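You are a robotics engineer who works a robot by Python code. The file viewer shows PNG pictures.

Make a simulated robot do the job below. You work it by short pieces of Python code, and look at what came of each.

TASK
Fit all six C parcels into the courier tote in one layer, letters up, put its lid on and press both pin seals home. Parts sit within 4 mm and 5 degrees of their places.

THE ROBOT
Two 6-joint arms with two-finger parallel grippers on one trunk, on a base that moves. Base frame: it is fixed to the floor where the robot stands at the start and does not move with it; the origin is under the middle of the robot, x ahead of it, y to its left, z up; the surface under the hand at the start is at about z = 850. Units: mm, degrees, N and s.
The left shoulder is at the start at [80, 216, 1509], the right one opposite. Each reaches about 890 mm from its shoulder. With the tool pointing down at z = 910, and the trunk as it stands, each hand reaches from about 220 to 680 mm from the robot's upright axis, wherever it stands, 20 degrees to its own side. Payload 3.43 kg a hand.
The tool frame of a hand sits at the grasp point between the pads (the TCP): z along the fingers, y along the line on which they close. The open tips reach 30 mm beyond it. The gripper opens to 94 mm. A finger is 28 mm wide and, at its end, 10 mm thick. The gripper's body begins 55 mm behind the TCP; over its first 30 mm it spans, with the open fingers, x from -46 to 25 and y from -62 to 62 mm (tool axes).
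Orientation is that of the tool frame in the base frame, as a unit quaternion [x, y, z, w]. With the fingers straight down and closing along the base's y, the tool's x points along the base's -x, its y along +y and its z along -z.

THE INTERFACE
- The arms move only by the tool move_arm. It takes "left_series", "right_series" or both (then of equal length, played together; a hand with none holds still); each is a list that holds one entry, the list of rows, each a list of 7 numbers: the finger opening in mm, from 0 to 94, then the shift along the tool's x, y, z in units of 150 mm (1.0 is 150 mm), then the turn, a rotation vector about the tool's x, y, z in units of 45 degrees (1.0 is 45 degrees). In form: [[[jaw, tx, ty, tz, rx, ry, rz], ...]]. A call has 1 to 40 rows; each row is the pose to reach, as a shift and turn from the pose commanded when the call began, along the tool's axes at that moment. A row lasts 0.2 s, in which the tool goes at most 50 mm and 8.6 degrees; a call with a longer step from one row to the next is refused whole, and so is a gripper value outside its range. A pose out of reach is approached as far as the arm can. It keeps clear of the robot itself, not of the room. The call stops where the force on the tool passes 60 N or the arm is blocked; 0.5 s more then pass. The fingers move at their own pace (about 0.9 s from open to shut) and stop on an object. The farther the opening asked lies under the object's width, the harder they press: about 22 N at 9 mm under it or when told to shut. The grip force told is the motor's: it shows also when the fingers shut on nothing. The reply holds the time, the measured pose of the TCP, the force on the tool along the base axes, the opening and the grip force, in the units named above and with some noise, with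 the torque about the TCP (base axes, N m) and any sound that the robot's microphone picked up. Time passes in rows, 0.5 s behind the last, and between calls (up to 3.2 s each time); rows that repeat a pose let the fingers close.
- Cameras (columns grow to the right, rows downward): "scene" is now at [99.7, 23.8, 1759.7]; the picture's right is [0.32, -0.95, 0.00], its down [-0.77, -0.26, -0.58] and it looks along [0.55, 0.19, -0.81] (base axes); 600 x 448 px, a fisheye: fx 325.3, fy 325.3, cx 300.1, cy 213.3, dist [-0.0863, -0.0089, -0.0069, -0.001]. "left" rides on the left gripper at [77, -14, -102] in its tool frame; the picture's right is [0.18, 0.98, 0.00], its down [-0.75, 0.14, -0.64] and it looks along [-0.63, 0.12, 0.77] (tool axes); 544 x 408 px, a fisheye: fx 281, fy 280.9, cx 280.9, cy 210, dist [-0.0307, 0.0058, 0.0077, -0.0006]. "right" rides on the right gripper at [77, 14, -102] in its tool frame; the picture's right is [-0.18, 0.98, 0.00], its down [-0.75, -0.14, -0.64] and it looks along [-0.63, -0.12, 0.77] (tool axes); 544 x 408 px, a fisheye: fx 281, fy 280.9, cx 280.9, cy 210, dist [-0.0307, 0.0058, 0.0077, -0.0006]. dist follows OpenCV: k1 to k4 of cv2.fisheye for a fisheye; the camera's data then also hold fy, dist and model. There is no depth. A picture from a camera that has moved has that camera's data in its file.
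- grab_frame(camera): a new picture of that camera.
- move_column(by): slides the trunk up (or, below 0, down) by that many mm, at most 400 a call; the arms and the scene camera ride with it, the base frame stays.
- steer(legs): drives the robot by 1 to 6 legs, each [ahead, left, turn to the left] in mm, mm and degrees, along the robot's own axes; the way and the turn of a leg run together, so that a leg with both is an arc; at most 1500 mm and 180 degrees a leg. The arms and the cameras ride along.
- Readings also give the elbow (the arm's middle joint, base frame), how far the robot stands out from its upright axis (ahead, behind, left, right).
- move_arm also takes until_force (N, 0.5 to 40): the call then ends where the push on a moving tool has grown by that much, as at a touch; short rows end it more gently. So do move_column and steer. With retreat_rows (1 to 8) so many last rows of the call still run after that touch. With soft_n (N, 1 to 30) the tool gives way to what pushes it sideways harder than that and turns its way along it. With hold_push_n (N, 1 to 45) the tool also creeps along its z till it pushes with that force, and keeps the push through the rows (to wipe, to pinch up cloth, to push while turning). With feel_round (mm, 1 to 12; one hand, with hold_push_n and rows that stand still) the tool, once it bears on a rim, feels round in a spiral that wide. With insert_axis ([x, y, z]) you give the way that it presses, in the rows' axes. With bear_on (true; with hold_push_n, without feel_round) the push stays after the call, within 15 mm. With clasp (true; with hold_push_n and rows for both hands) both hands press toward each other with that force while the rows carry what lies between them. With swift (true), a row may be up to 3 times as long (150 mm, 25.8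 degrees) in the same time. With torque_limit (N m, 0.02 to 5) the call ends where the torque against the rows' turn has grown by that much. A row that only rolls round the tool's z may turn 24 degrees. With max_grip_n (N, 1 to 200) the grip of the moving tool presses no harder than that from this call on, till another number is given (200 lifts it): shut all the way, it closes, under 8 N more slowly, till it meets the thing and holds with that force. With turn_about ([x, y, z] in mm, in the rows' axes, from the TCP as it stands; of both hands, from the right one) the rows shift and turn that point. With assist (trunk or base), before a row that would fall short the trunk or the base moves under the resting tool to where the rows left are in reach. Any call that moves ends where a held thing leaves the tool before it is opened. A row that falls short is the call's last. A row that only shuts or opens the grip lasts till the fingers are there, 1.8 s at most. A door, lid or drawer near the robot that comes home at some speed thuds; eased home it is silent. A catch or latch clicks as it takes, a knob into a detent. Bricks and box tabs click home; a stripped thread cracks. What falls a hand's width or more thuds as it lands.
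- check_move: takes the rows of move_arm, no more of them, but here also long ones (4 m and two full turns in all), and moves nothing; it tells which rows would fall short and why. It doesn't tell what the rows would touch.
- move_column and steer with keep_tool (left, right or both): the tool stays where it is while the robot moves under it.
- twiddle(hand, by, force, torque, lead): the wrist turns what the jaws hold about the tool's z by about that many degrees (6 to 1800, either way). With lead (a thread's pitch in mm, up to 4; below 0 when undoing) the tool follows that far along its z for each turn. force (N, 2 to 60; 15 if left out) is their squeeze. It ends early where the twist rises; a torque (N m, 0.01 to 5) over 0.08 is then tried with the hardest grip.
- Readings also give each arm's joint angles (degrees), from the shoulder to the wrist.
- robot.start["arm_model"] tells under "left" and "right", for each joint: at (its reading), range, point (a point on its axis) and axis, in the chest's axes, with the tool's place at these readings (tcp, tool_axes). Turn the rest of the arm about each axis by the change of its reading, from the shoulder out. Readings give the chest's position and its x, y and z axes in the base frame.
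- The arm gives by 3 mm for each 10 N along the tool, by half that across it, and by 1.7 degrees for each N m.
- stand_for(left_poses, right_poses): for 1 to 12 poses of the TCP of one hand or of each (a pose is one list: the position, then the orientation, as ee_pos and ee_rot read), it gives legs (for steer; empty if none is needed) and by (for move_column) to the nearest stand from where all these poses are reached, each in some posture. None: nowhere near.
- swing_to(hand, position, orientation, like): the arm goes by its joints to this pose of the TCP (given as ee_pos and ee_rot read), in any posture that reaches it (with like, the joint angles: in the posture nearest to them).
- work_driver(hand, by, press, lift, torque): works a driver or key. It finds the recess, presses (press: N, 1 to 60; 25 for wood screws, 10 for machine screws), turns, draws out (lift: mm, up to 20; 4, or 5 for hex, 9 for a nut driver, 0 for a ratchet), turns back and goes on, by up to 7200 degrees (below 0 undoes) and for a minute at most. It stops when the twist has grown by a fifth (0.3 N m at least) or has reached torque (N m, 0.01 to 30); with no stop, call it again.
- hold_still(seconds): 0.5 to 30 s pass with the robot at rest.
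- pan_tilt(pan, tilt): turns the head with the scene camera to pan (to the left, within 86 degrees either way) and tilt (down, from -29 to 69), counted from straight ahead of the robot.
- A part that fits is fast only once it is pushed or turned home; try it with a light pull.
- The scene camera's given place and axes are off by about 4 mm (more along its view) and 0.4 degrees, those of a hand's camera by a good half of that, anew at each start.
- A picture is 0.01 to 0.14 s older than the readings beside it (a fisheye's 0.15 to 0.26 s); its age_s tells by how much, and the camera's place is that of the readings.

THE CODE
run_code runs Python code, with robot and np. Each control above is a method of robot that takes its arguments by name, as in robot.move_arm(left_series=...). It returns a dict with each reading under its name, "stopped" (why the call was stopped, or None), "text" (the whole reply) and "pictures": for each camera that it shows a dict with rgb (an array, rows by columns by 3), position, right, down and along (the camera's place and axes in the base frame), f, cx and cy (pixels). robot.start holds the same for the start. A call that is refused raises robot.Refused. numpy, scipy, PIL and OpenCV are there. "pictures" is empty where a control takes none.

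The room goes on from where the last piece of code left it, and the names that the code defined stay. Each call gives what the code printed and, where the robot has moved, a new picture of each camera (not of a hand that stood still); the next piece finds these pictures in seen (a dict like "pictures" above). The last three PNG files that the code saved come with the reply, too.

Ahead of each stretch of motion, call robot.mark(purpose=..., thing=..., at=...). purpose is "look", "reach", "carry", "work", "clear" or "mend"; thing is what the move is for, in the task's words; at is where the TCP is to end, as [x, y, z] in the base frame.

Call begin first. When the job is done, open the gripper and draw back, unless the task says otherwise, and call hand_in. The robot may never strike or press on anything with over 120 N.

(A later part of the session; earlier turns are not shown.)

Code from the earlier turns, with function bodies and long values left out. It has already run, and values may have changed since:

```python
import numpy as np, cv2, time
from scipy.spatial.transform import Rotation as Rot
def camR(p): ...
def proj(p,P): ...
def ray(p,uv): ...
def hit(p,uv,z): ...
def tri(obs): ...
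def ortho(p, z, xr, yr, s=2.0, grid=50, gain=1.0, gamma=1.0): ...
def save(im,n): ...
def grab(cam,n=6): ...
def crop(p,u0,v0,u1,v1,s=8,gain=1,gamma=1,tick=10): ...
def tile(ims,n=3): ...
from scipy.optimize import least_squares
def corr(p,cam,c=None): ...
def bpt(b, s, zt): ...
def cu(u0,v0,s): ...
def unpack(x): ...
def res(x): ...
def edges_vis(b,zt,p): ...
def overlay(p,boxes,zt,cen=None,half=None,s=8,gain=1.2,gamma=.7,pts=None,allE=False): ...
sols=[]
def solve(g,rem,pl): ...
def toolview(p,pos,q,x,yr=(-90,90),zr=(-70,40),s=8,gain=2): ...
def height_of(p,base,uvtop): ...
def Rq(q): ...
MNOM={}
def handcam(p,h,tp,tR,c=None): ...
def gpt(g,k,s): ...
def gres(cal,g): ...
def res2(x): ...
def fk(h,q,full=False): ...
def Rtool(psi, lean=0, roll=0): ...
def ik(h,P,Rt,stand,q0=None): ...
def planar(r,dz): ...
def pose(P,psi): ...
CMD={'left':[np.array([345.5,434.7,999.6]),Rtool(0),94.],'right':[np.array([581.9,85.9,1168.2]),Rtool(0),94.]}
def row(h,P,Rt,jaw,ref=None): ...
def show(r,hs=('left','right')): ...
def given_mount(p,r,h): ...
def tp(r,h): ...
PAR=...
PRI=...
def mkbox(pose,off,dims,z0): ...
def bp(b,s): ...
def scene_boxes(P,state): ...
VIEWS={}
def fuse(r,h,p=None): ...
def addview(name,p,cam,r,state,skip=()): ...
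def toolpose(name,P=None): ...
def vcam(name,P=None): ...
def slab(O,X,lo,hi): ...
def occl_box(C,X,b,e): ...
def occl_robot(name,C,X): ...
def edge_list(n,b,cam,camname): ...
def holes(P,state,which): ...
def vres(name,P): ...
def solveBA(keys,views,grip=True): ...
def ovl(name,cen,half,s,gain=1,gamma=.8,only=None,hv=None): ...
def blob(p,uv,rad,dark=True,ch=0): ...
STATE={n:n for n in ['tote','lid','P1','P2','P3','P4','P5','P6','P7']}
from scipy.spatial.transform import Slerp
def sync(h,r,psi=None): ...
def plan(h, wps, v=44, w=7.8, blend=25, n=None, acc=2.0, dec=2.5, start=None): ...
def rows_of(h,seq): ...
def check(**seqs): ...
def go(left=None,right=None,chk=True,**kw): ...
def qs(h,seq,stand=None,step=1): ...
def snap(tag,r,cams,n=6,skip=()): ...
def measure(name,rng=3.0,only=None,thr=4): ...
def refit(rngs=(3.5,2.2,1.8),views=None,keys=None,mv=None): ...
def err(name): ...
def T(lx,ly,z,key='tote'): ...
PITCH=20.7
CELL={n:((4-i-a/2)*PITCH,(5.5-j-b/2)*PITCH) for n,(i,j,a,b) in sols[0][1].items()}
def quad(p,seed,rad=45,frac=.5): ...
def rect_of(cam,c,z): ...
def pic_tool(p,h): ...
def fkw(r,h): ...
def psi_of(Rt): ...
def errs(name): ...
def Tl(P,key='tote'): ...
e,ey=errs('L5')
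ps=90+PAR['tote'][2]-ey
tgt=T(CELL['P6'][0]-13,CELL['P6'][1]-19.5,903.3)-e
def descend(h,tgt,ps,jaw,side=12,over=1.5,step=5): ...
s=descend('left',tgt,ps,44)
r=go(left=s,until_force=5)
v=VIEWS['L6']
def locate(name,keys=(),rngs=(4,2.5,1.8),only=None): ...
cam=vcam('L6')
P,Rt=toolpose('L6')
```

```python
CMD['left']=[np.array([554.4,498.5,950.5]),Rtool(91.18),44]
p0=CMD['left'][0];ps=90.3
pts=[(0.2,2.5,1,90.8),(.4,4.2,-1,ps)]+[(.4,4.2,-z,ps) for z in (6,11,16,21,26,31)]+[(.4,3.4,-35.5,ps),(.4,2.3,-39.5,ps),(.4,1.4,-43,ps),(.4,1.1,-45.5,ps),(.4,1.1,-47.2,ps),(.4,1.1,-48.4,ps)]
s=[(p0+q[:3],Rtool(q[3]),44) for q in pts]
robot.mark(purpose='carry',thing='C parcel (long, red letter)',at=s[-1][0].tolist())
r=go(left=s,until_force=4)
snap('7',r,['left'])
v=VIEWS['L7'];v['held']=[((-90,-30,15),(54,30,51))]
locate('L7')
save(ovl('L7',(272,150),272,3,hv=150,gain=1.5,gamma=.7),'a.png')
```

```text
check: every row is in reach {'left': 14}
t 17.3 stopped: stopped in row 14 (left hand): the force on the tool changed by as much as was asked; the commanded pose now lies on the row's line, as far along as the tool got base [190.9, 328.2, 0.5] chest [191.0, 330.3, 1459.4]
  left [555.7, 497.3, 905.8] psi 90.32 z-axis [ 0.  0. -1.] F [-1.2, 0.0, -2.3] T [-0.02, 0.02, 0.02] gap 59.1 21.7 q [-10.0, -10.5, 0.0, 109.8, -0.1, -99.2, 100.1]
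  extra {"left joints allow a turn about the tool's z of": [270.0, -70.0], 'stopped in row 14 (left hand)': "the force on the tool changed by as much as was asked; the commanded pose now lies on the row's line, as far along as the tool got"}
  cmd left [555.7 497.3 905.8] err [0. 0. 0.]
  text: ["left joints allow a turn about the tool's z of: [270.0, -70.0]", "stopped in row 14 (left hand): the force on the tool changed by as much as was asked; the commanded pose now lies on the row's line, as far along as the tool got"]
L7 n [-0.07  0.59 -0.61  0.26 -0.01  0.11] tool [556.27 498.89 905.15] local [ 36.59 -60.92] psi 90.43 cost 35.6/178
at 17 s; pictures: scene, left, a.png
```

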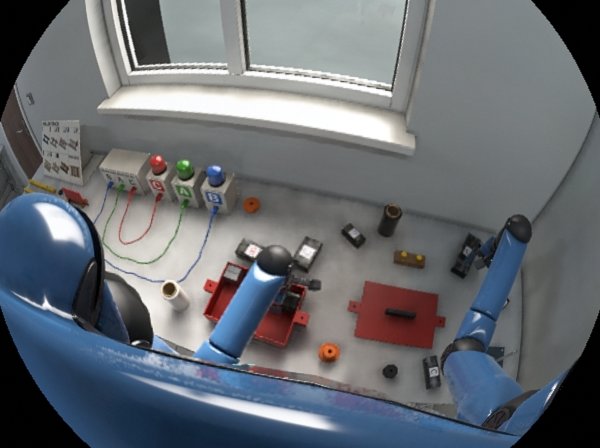

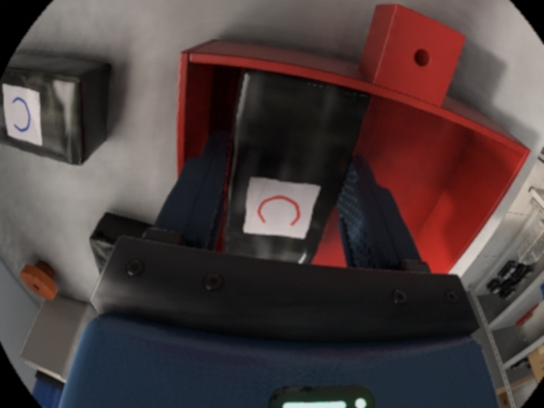

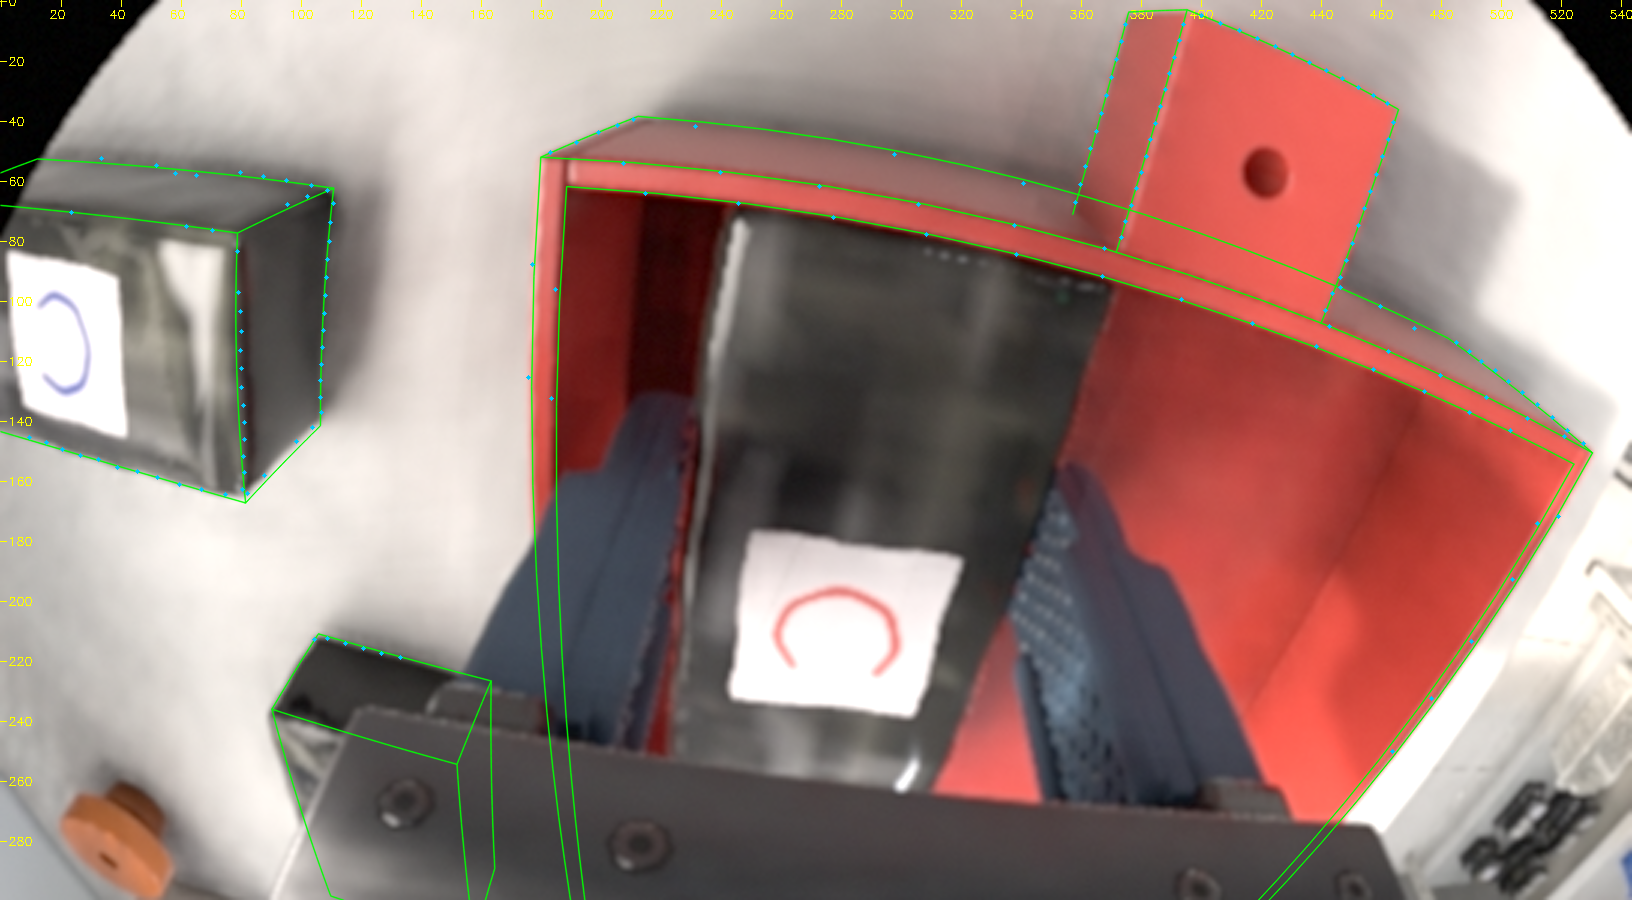

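```python
CMD['left']=[np.array([554.8,499.6,905.2]),Rtool(90.3),44];e,ey=errs('L7');print(e,ey)
p0=CMD['left'][0]-[0,0,1.0];R_=Rtool(90.3)
top=T(51,-42.4,937)-e
s=[(p0,R_,44),(p0,R_,65)]
s+=plan('left',[(p0+[0,0,32],R_,65,4),(top,R_,94)],v=14,start=[p0,R_,65],acc=1,dec=1.5)
print([(np.round(a-p0,1),j) for a,_,j in s])
robot.mark(purpose='work',thing='C parcel (long, red letter): slide to the wall',at=top.tolist())
r=go(left=s)
snap('8',r,['left'])
VIEWS['L8']['held']=[((-90,-20,45),(80,50,85))]
locate('L8')
save(ortho(vcam('L8'),886,(490,620),(425,605),8,grid=10,gain=1.6,gamma=.6),'a.png')
```

```text
[ 1.47 -0.71 -0.05] 0.1334487748838029
[(array([0., 0., 0.]), 44), (array([0., 0., 0.]), 65), (array([0. , 0. , 7.2]), 65), (array([ 0. ,  0. , 21.6]), 65), (array([ 3.3,  4.3, 32.2]), 94), (array([11.3, 14.8, 32.7]), 94), (array([14.3, 18.6, 32.9]), 94)]
check: every row is in reach {'left': 7}
t 19.6 stopped: None base [190.9, 328.3, 0.5] chest [190.3, 329.6, 1459.5]
  left [568.5, 516.9, 938.5] psi 90.32 z-axis [ 0.  0. -1.] F [0.5, 0.2, 0.1] T [0.0, -0.03, -0.01] gap 94.2 0.0 q [-5.9, -8.1, 0.0, 113.5, -0.1, -105.3, 96.0]
  extra {"left joints allow a turn about the tool's z of": [260.0, -70.0]}
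  cmd left [569.07 518.24 937.05] err [-0.57 -1.34  1.45]
  text: ["left joints allow a turn about the tool's z of: [260.0, -70.0]"]
L8 n [ 0.82  0.78 -0.02  0.    0.17 -0.21] tool [570.37 519.07 938.68] local [ 50.85 -40.85] psi 90.09 cost 28.8/102
at 20 s; pictures: scene, left, a.png
```

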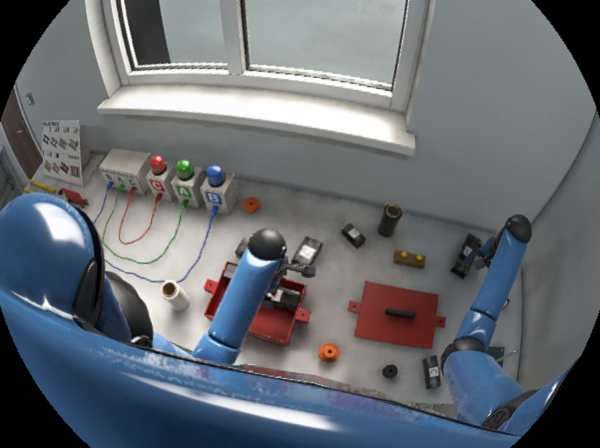

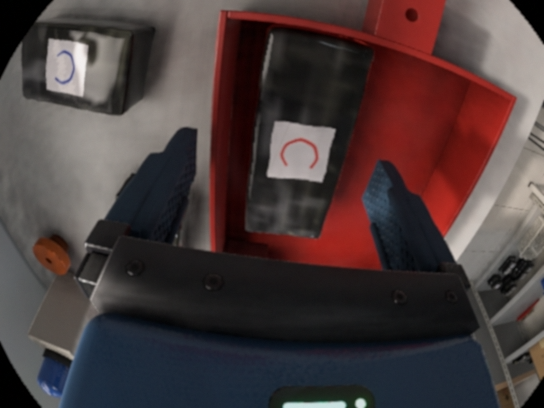

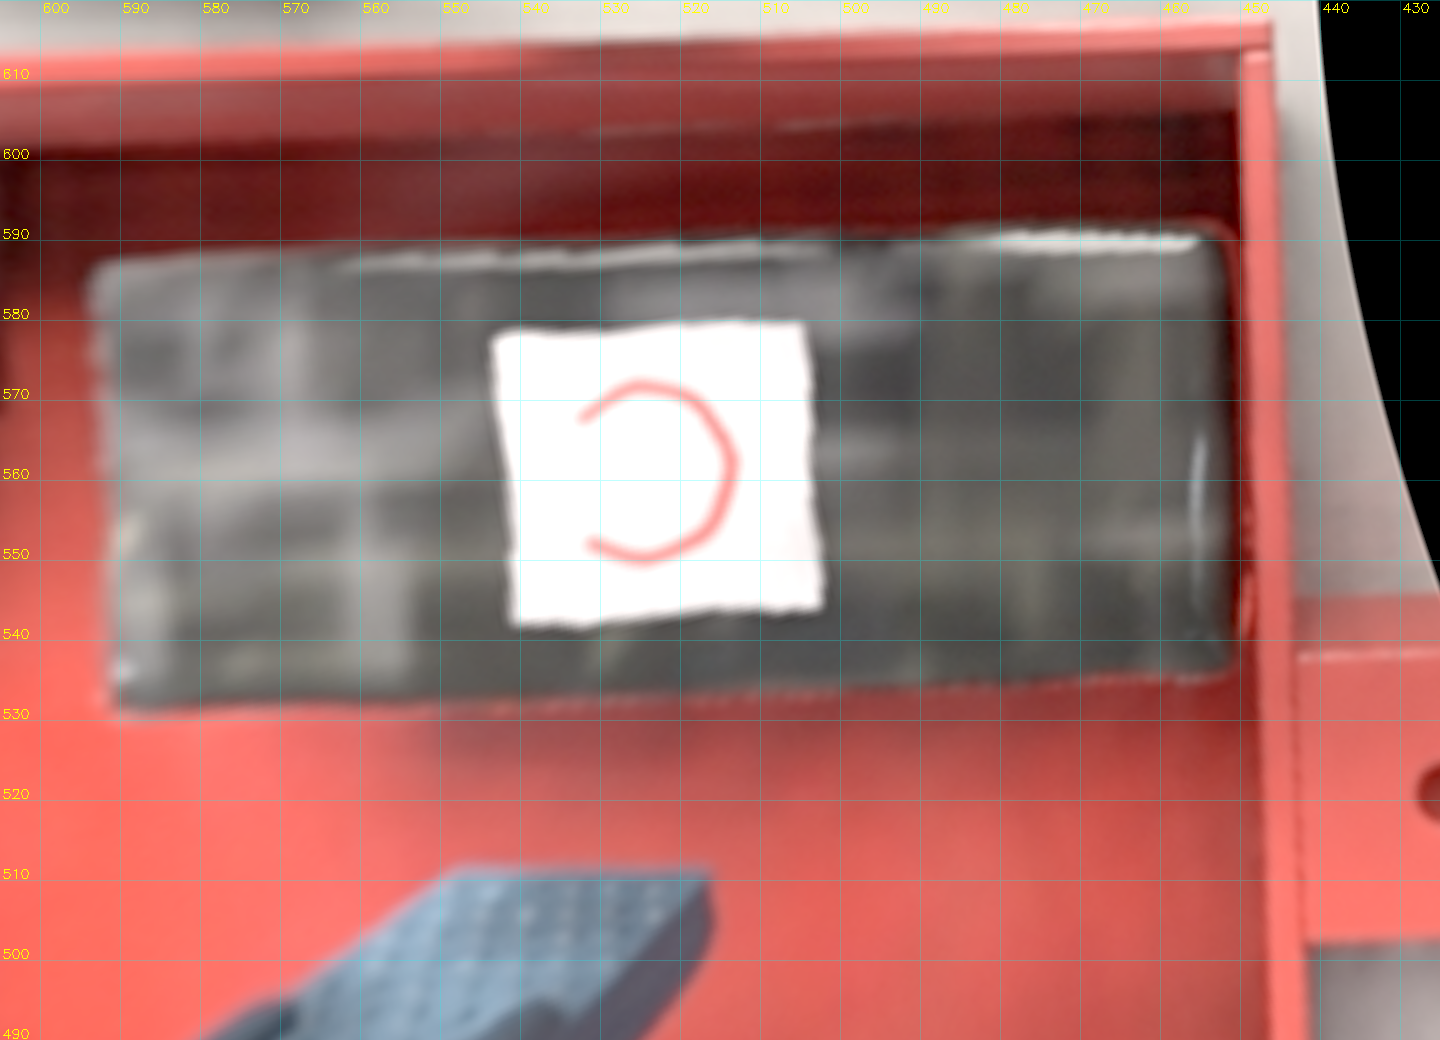

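```python
TK=[1]
def newtote(name,init=None):
    TK[0]+=1;k='tote%d'%TK[0];PAR[k]=PAR[STATE['tote']].copy() if init is None else np.array(init,float);STATE['tote']=k;VIEWS[name]['state']['tote']=k;return k
def T(lx,ly,z,key=None):
    t=PAR[key or STATE['tote']];a=np.radians(t[2]);return np.array([t[0]+np.cos(a)*lx-np.sin(a)*ly,t[1]+np.sin(a)*lx+np.cos(a)*ly,z])
def Tl(P,key=None):
    t=PAR[key or STATE['tote']];a=np.radians(t[2]);d=np.array(P)[...,:2]-t[:2];return np.stack([np.cos(a)*d[...,0]+np.sin(a)*d[...,1],-np.sin(a)*d[...,0]+np.cos(a)*d[...,1]],-1)
def TY(): return PAR[STATE['tote']][2]
def rimz(): return PAR['zt'][0]+PAR['toteD'][2]
def tote_from(name,pairs):
    cam=vcam(name);A=np.array([p[0] for p in pairs],float);Bq=hit(cam,[p[1] for p in pairs],rimz())[:,:2]
    a0,b0=A-A.mean(0),Bq-Bq.mean(0);th=np.arctan2((a0[:,0]*b0[:,1]-a0[:,1]*b0[:,0]).sum(),(a0*b0).sum());c,s=np.cos(th),np.sin(th)
    return np.r_[Bq.mean(0)-np.array([[c,-s],[s,c]])@A.mean(0),np.degrees(th)]
def tortho(name,z,lx=(-95,95),ly=(-125,125),s=6,gain=1.6,gamma=.6,cells=True):
    cam=vcam(name);key=VIEWS[name]['state']['tote'];H=int((lx[1]-lx[0])*s);W=int((ly[1]-ly[0])*s)
    xs=lx[1]-(np.arange(H)+.5)/s;ys=ly[1]-(np.arange(W)+.5)/s;X,Y=np.meshgrid(xs,ys,indexing='ij');P=np.moveaxis(T(X,Y,np.full_like(X,z),key),0,-1)
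    uv=proj(cam,P).astype(np.float32);im=np.ascontiguousarray((255*np.clip(cv2.remap(cam['rgb'].astype(np.float32),uv[...,0],uv[...,1],cv2.INTER_CUBIC)*gain/255,0,1)**gamma).astype(np.uint8));ov=im.copy()
    px=lambda x,y:(int(round((ly[1]-y)*s-.5)),int(round((lx[1]-x)*s-.5)))
    for x in range(-(-lx[0]//10)*10,lx[1],10): cv2.line(ov,px(x,ly[0]),px(x,ly[1]),(0,255,255),1);cv2.putText(im,str(x),(2,px(x,0)[1]-2),0,.45,(255,255,0),1)
    for y in range(-(-ly[0]//10)*10,ly[1],10): cv2.line(ov,px(lx[0],y),px(lx[1],y),(0,255,255),1);cv2.putText(im,str(y),(px(0,y)[0]+2,12),0,.45,(255,255,0),1)
    im=cv2.addWeighted(im,.82,ov,.18,0)
    if cells:
        for n,(i,j,a,b) in sols[0][1].items(): cv2.rectangle(im,px((4-i)*PITCH,(5.5-j)*PITCH),px((4-i-a)*PITCH,(5.5-j-b)*PITCH),(0,255,0),1)
    return im
PAR['n_L8'][:]=0;measure('L8',3,only=['P5','P7']);VIEWS['L8']['obs']={k:o for k,o in VIEWS['L8']['obs'].items() if k in('P5','P7')};solveBA(['n_L8'],['L8'],False)
VIEWS['L8']['pts']=[('tR',blob(VIEWS['L8']['p'],(411.5,15),10))]
k=newtote('L8',tote_from('L8',[((86.3,-117.6),(221,11)),((-86.3,-117.6),(516,98)),((0,-134.1),VIEWS['L8']['pts'][0][1])]));print(PAR[k])
VIEWS['L8']['held']=[((-90,-20,45),(80,45,85))]
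locate('L8',[k]);print(k,PAR[k])
save(ovl('L8',(272,150),272,3,hv=150,gain=1.5,gamma=.7),'a.png')
save(tortho('L8',888,(-10,95),(-125,50),9),'b.png')
```

```text
[524.56 560.93   2.12]
L8 n [ 2.13  0.2  -1.35  0.21  0.25  0.2 ] tool [571.68 518.49 937.35] local [ 44.44 -43.28] psi 90.50 cost 31.3/150
tote2 [525.62 560.04   2.19]
at 20 s; pictures: a.png, b.png
```

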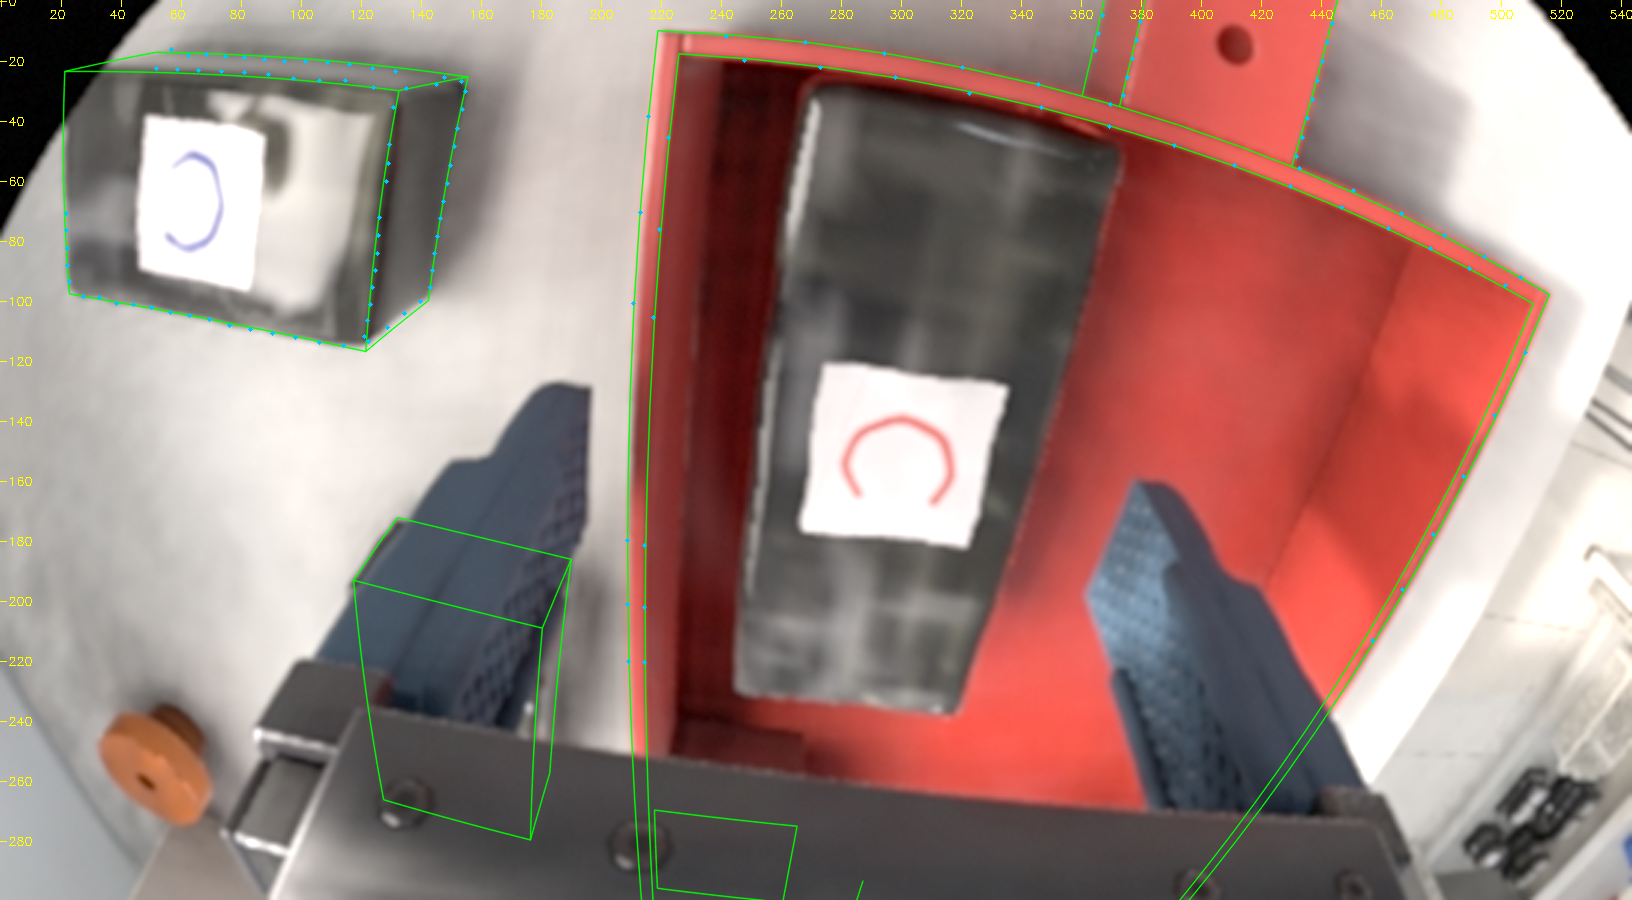

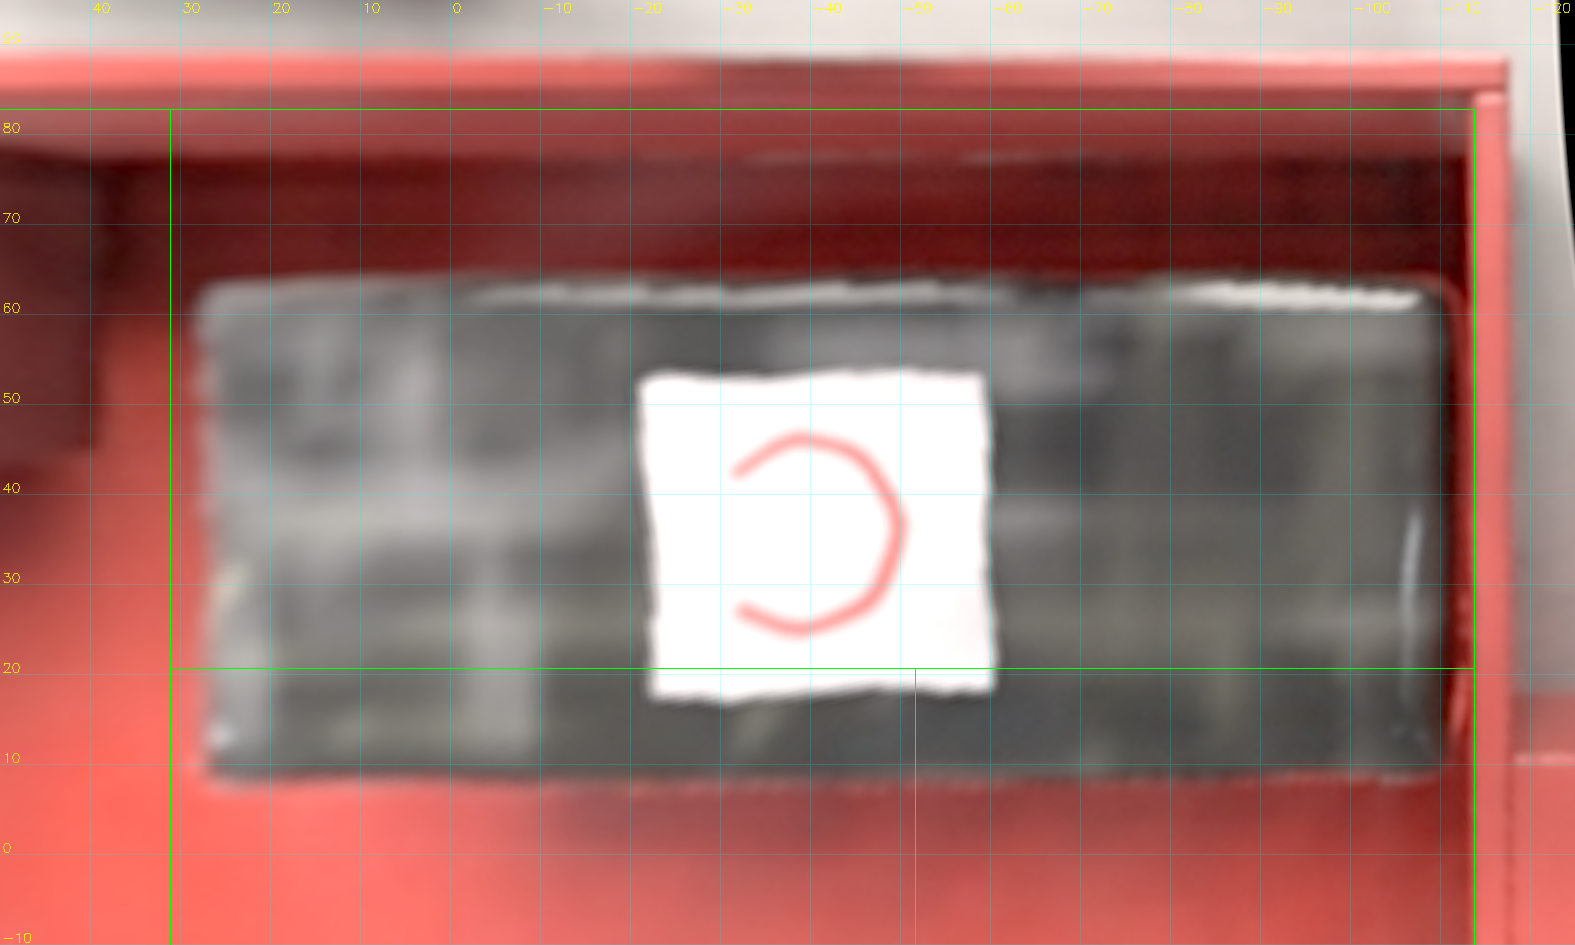

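```python
def rfit(n,rho=None,views=None):
    data=[]
    for vn,v in VIEWS.items():
        if views and vn not in views: continue
        ob=v['obs'].get(n)
        if ob is None or v['state'].get(n)!=n or v['cam']=='scene': continue
        cam=vcam(vn);b=scene_boxes(PAR,v['state'])[n];S,M,N,Wt=ob;d=ray(cam,M)
        for s0,s1,sil in edges_vis(b,b[6],cam):
            if not sil: continue
            ax=np.argmax(np.abs(s1-s0));oth=[i for i in range(3) if i!=ax]
            m=(np.abs(S[:,oth]-s0[oth]).sum(1)<1e-6)
            for i in np.where(m)[0]: data.append((cam['position'],d[i],S[i],ax,Wt[i],np.linalg.norm(bp(b,S[i])-cam['position'])/281))
    C=np.array([q[0] for q in data]);D=np.array([q[1] for q in data]);S=np.array([q[2] for q in data]);AX=np.array([q[3] for q in data]);Wt=np.array([q[4]/np.hypot(.5*q[5],.4) for q in data])
    zt=PAR['zt'][0]
    def f(x):
        r_=x[6] if rho is None else rho
        core=np.array([x[0],x[1],x[2],x[3]-2*r_,x[4]-2*r_,x[5]-2*r_,zt+r_]);X=bp(core,S);E=Rot.from_euler('z',x[2],degrees=True).as_matrix().T[AX]
        nn=np.cross(D,E);nn/=np.linalg.norm(nn,axis=1)[:,None];cen=bp(core,(0,0,.5));sg=np.sign(((X-cen)*nn).sum(1))
        return np.r_[(((C-X)*nn).sum(1)*sg-r_)*Wt,(x[6]-3)/30]
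    s=least_squares(f,np.r_[PAR[n],PAR[n+'D'],3],loss='soft_l1');cov=np.linalg.inv(s.jac.T@s.jac)
    print(n,len(data),s.x,'+-',np.sqrt(np.diag(cov)),round(s.cost,1));return s.x
for n in ['P5','P6','P7','P4','P3','P2']: rfit(n)
for n in ['P5','P6','P7','P4','P3','P2']: rfit(n,4)
save(crop(VIEWS['L8']['p'],10,5,170,130,9,1.2,.7),'a.png')
```

```text
P5 286 [719.81 478.62  -8.55  95.33  55.42  33.68   0.95] +- [0.15 0.09 0.16 0.52 0.4  0.39 0.88] 46.5
P6 138 [843.75 596.67  14.95 137.53  55.59  35.28   4.44] +- [0.33 0.19 0.14 1.03 0.4  0.8  1.32] 17.5
P7 121 [670.48 629.59  83.37  95.15  53.36  31.14   0.33] +- [0.16 0.44 0.22 1.3  0.52 1.14 1.78] 30.7
P4 99 [829.63 363.56  56.9   74.26  32.92  27.41   0.35] +- [0.32 0.33 0.37 0.66 1.18 0.86 1.59] 20.4
P3 102 [876.31 -28.91 -18.61 156.77  54.75  31.08   0.19] +- [0.48 0.29 0.17 1.24 0.43 0.83 1.21] 8.3
P2 33 [ 731.84 -191.64  -37.48   51.66   32.37   24.93   -1.68] +- [0.38 0.88 1.08 2.26 1.76 1.82 3.32] 4.0
P5 286 [719.52 478.72  -8.55  96.97  56.59  34.85   3.  ] +- [ 0.12  0.09  0.16  0.21  0.22  0.21 30.  ] 52.2
P6 138 [843.76 596.65  14.95 137.27  55.49  35.15   3.  ] +- [ 0.33  0.19  0.14  0.68  0.28  0.7  30.  ] 17.5
P7 121 [670.38 628.85  83.39  97.51  54.1   33.06   3.  ] +- [ 0.16  0.32  0.22  0.59  0.39  0.84 30.  ] 32.8
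P4 99 [829.15 363.92  56.9   75.33  35.26  28.94   3.  ] +- [ 0.24  0.28  0.38  0.43  0.58  0.54 30.  ] 23.0
P3 102 [876.09 -28.64 -18.47 159.07  55.61  32.85   3.  ] +- [ 0.45  0.27  0.17  0.99  0.33  0.6  30.  ] 12.6
P2 33 [ 731.62 -190.49  -37.18   55.04   35.16   27.37    3.  ] +- [ 0.37  0.61  1.14  1.13  0.81  1.15 30.  ] 5.3
at 20 s; pictures: a.png
```

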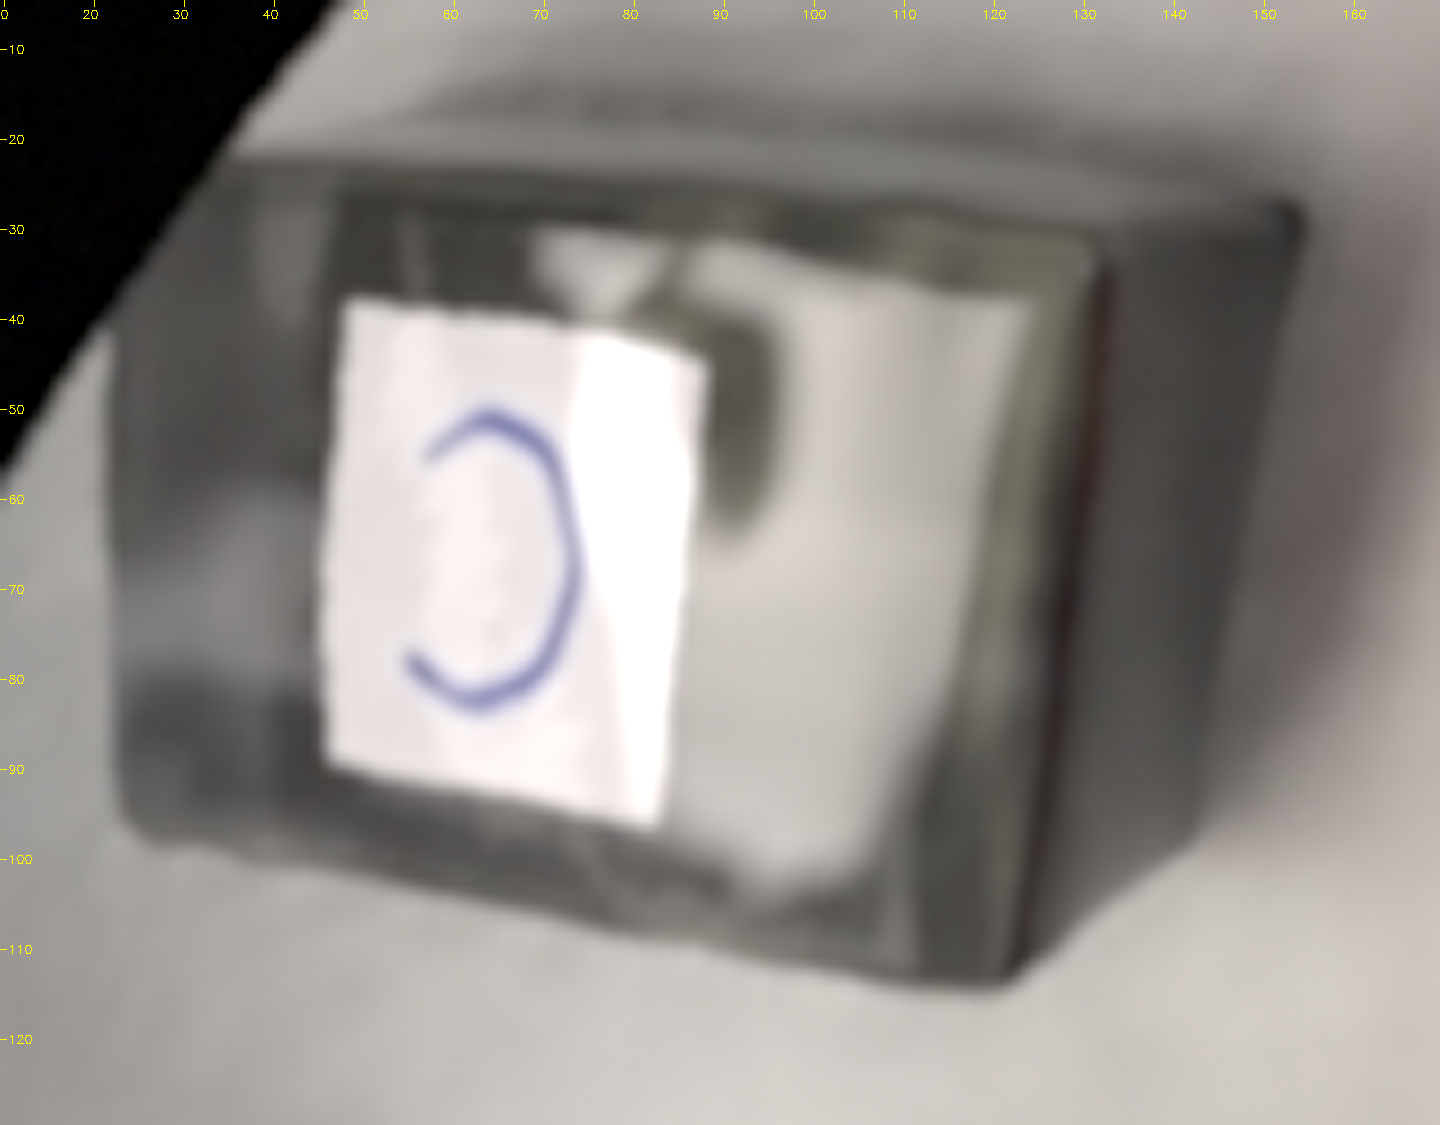

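```python
e,ey=errs('L8');print(e,ey)
ps=90+TY()-ey
a=T(49,-43.5,903)-e;b=T(71,-43.5,903)-e
s=plan('left',[(a+[0,0,20],ps,94,6),(a,ps,94,5),(b,ps,94)],v=9,acc=1.5,dec=3)
print([np.round(q[0]-b,1) for q in s])
robot.mark(purpose='work',thing='C parcel (long, red letter): slide to the wall',at=b.tolist())
r=go(left=s)
snap('9',r,['left'])
VIEWS['L9']['held']=[((-80,-20,12),(80,45,50))]
k=newtote('L9');locate('L9',[k]);print(k,PAR[k])
save(ovl('L9',(272,150),272,3,hv=150,gain=1.5,gamma=.7),'a.png')
save(tortho('L9',889,(0,95),(-125,50),9),'b.png')
```

```text
[2.62 0.25 0.3 ] 0.19638538274833195
[array([-25.7,  -0.8,  31.8]), array([-23.5,  -0.8,  24.6]), array([-22.1,  -0.8,  16.6]), array([-22. ,  -0.8,   8.4]), array([-20.2,  -0.8,   0.8]), array([-12.2,  -0.5,   0. ]), array([-5.4, -0.2,  0. ]), array([-1.4, -0.1,  0. ]), array([0., 0., 0.])]
check: every row is in reach {'left': 9}
t 21.6 stopped: None base [190.8, 328.2, 0.5] chest [190.1, 329.5, 1459.5]
  left [595.7, 517.9, 904.5] psi 91.78 z-axis [-0.  0. -1.] F [-1.0, -0.4, -0.2] T [0.0, 0.04, 0.03] gap 94.2 0.1 q [-5.4, -4.6, 0.0, 103.7, -0.1, -99.1, 96.9]
  extra {"left joints allow a turn about the tool's z of": [270.0, -70.0]}
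  cmd left [595.62 519.03 902.7 ] err [ 0.08 -1.13  1.8 ]
  text: ["left joints allow a turn about the tool's z of: [270.0, -70.0]"]
L9 n [-0.11  0.16 -0.84  0.22  0.06 -0.01] tool [595.77 518.73 902.68] local [ 69.35 -44.39] psi 91.74 cost 33.6/158
tote3 [524.75 560.4    2.22]
at 22 s; pictures: scene, left, a.png, b.png
```

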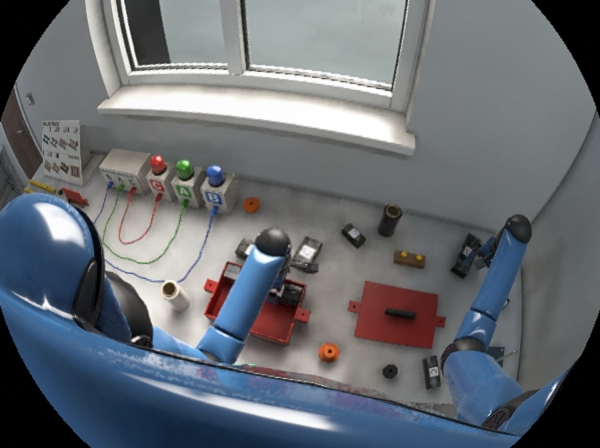

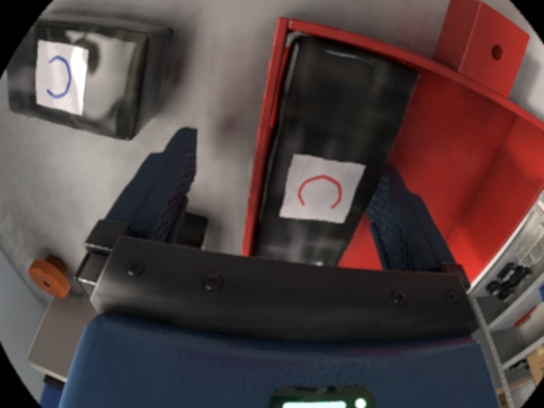

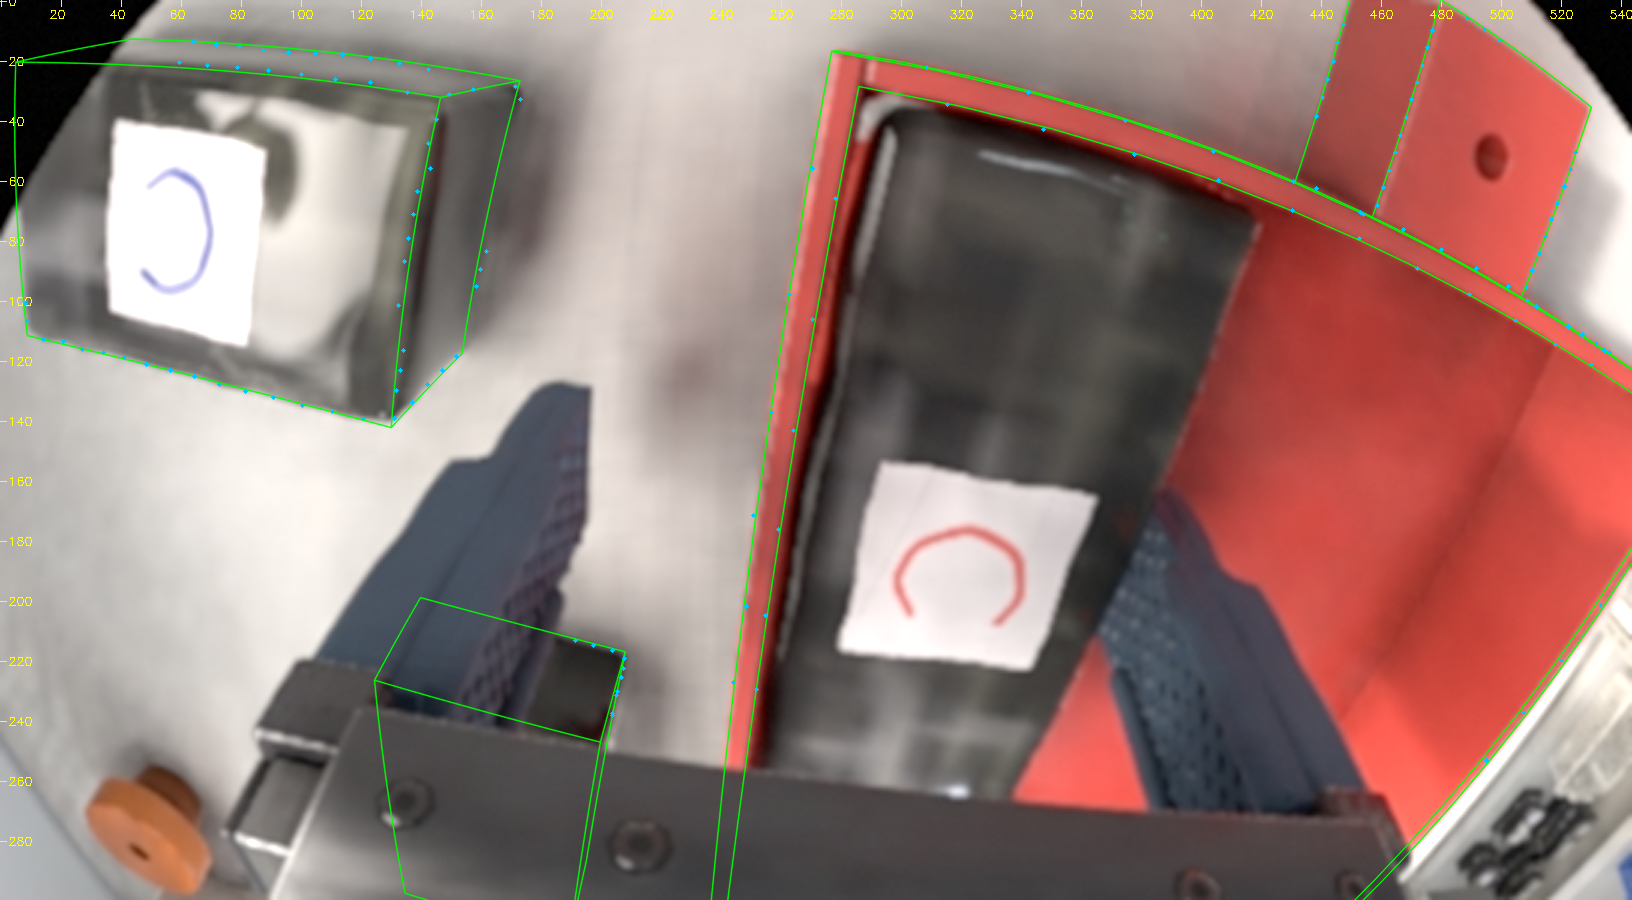

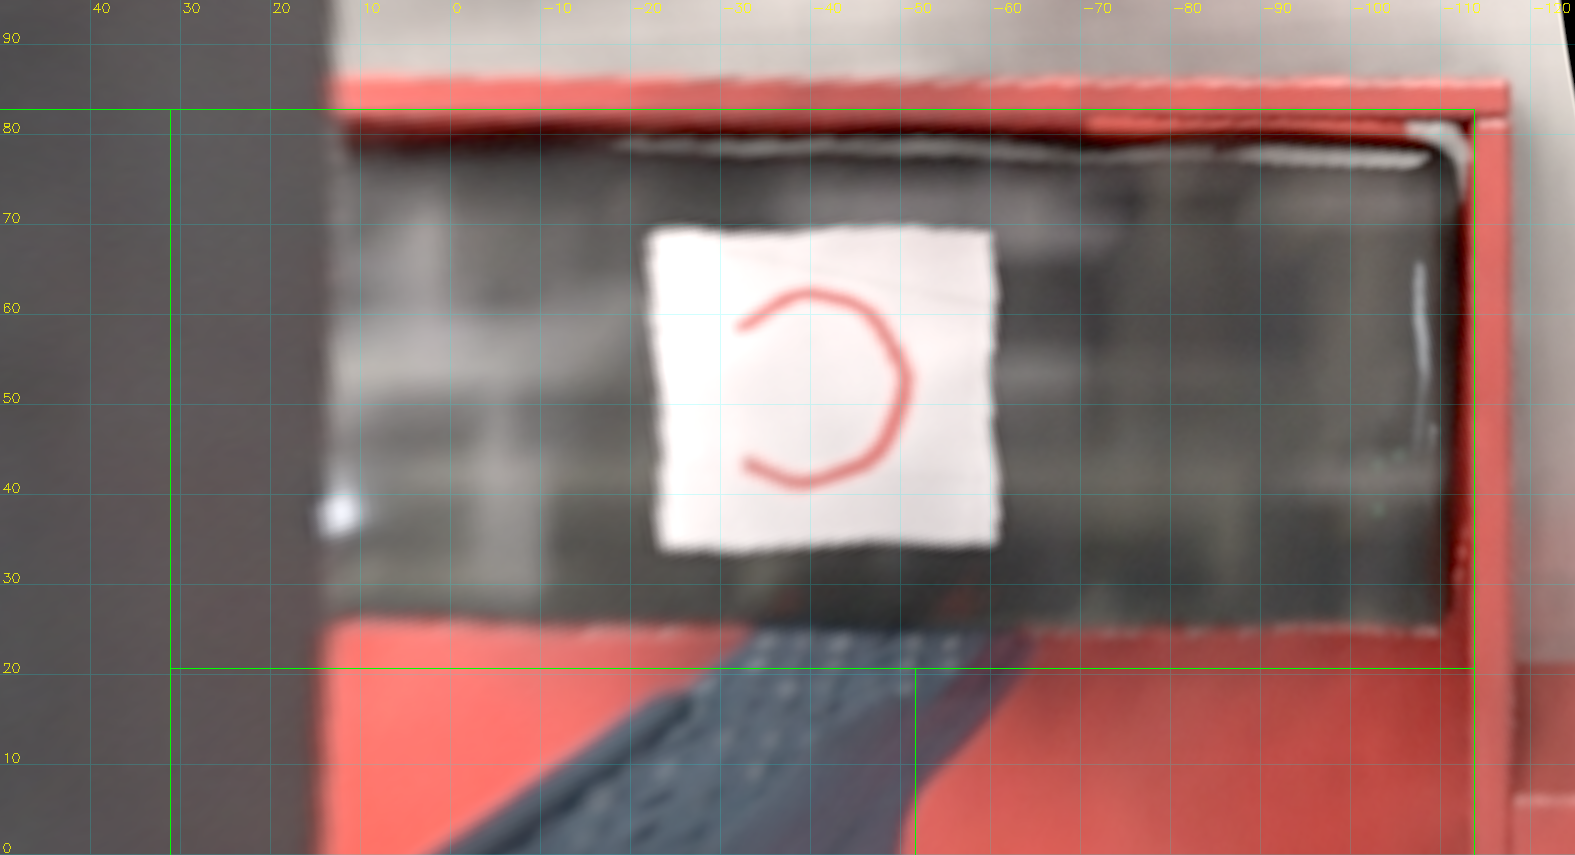

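```python
def label(name,n,z,rad=55):
    cam=vcam(name);sd=proj(cam,[*PAR[n][:2],z]) if isinstance(n,str) else n
    c=quad(VIEWS[name]['p'],sd,rad);return rect_of(cam,c,z)
for vn in ('R1','L6','L7','L8','L9','L1'): 
    try: print(vn,label(vn,'P5',884.5,40))
    except Exception as ex: print(vn,ex)
p0=CMD['left'][0];ps0=psi_of(CMD['left'][1]);g=np.array([719.8,478.6,900.5])-[1,0,0];ps=-8.5
s=plan('left',[(p0+[-2,0,8],ps0,94,3),(p0+[-2,0,48],ps0-4,94,14),((690,485,962),8,80,30),(g+[0,0,30],ps,80,12),(g,ps,80)],v=30,acc=1.5,dec=3)
print([(np.round(q[0]),round(psi_of(q[1])),q[2]) for q in s])
robot.mark(purpose='reach',thing='C parcel (mid-size, blue letter)',at=g.tolist())
r=go(left=s)
r=go(left=[(g,Rtool(ps),46)],chk=False)
STATE.pop('P5');snap('10',r,['left'])
VIEWS['L10']['held']=[((-70,-30,12),(55,30,51))]
print(toolpose('L10')[0],label('L10',(290,175),884.5))
save(ovl('L10',(272,150),272,3,hv=150,gain=1.5,gamma=.7),'a.png')
```

```text
R1 (array([719.91, 478.41]), np.float64(35.37928087523257), ((36.25981521606445, 36.466068267822266), 80.03997802734375))
L6 (array([713.88, 479.74]), np.float64(40.58482357104842), ((40.19873046875, 56.56398391723633), 88.0694808959961))
L7 (array([721.27, 478.86]), np.float64(36.31124190595649), ((37.264366149902344, 37.51058578491211), 79.35008239746094))
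L8 (array([713.78, 480.73]), np.float64(41.25795491520532), ((40.996055603027344, 52.46633529663086), 86.2939682006836))
L9 (array([717.93, 479.58]), np.float64(37.09529118720164), ((36.200809478759766, 45.35807800292969), 79.13916778564453))
L1 (array([720.3 , 475.98]), np.float64(35.77577309351429), ((36.418392181396484, 38.321258544921875), 79.95689392089844))
[(array([594., 519., 913.]), 92, 94), (array([594., 519., 941.]), 89, 94), (array([602., 516., 951.]), 83, 80), (array([610., 513., 953.]), 75, 80), (array([619., 510., 954.]), 67, 80), (array([629., 507., 955.]), 59, 80), (array([638., 503., 956.]), 51, 80), (array([648., 500., 957.]), 43, 80), (array([657., 497., 958.]), 35, 80), (array([667., 493., 959.]), 27, 80), (array([675., 491., 959.]), 19, 80), (array([681., 488., 958.]), 11, 80), (array([697., 484., 953.]), 3, 80), (array([712., 480., 938.]), -5, 80), (array([719., 479., 921.]), -8, 80), (array([719., 479., 906.]), -8, 80), (array([719., 479., 900.]), -8, 80)]
check: every row is in reach {'left': 17}
t 25.4 stopped: None base [190.8, 328.2, 0.5] chest [190.5, 329.6, 1459.5]
  left [720.5, 477.4, 901.9] psi -8.26 z-axis [-0.  0. -1.] F [-0.4, 0.4, -0.3] T [0.03, 0.0, 0.01] gap 79.9 0.1 q [-9.0, 16.1, 0.0, 77.7, 0.0, -94.0, 0.4]
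  extra {"left joints allow a turn about the tool's z of": [170.0, -170.0]}
  cmd left [718.8 478.6 900.5] err [ 1.7 -1.2  1.4]
  text: ["left joints allow a turn about the tool's z of: [170.0, -170.0]"]
t 26.1 stopped: None base [190.8, 328.2, 0.5] chest [190.5, 329.6, 1459.5]
  left [719.4, 476.7, 901.6] psi -8.26 z-axis [-0.  0. -1.] F [0.3, 0.5, 0.4] T [0.0, -0.02, 0.02] gap 59.1 22.0 q [-9.0, 16.2, 0.0, 77.8, 0.0, -94.1, 0.5]
  extra {'left_mean force': [0.46, -0.03, 0.04], 'right_mean force': [-0.18, -0.15, -0.23], "left joints allow a turn about the tool's z of": [170.0, -170.0]}
  cmd left [718.8 478.6 900.5] err [ 0.6 -1.9  1.1]
  text: ['left_mean force: [0.46, -0.03, 0.04]', 'right_mean force: [-0.18, -0.15, -0.23]', "left joints allow a turn about the tool's z of: [170.0, -170.0]"]
[720.1  477.36 901.27] (array([724.32, 477.3 ]), np.float64(31.62375814697483), ((38.34584045410156, 33.76283264160156), 80.36797332763672))
at 26 s; pictures: scene, left, a.png
```

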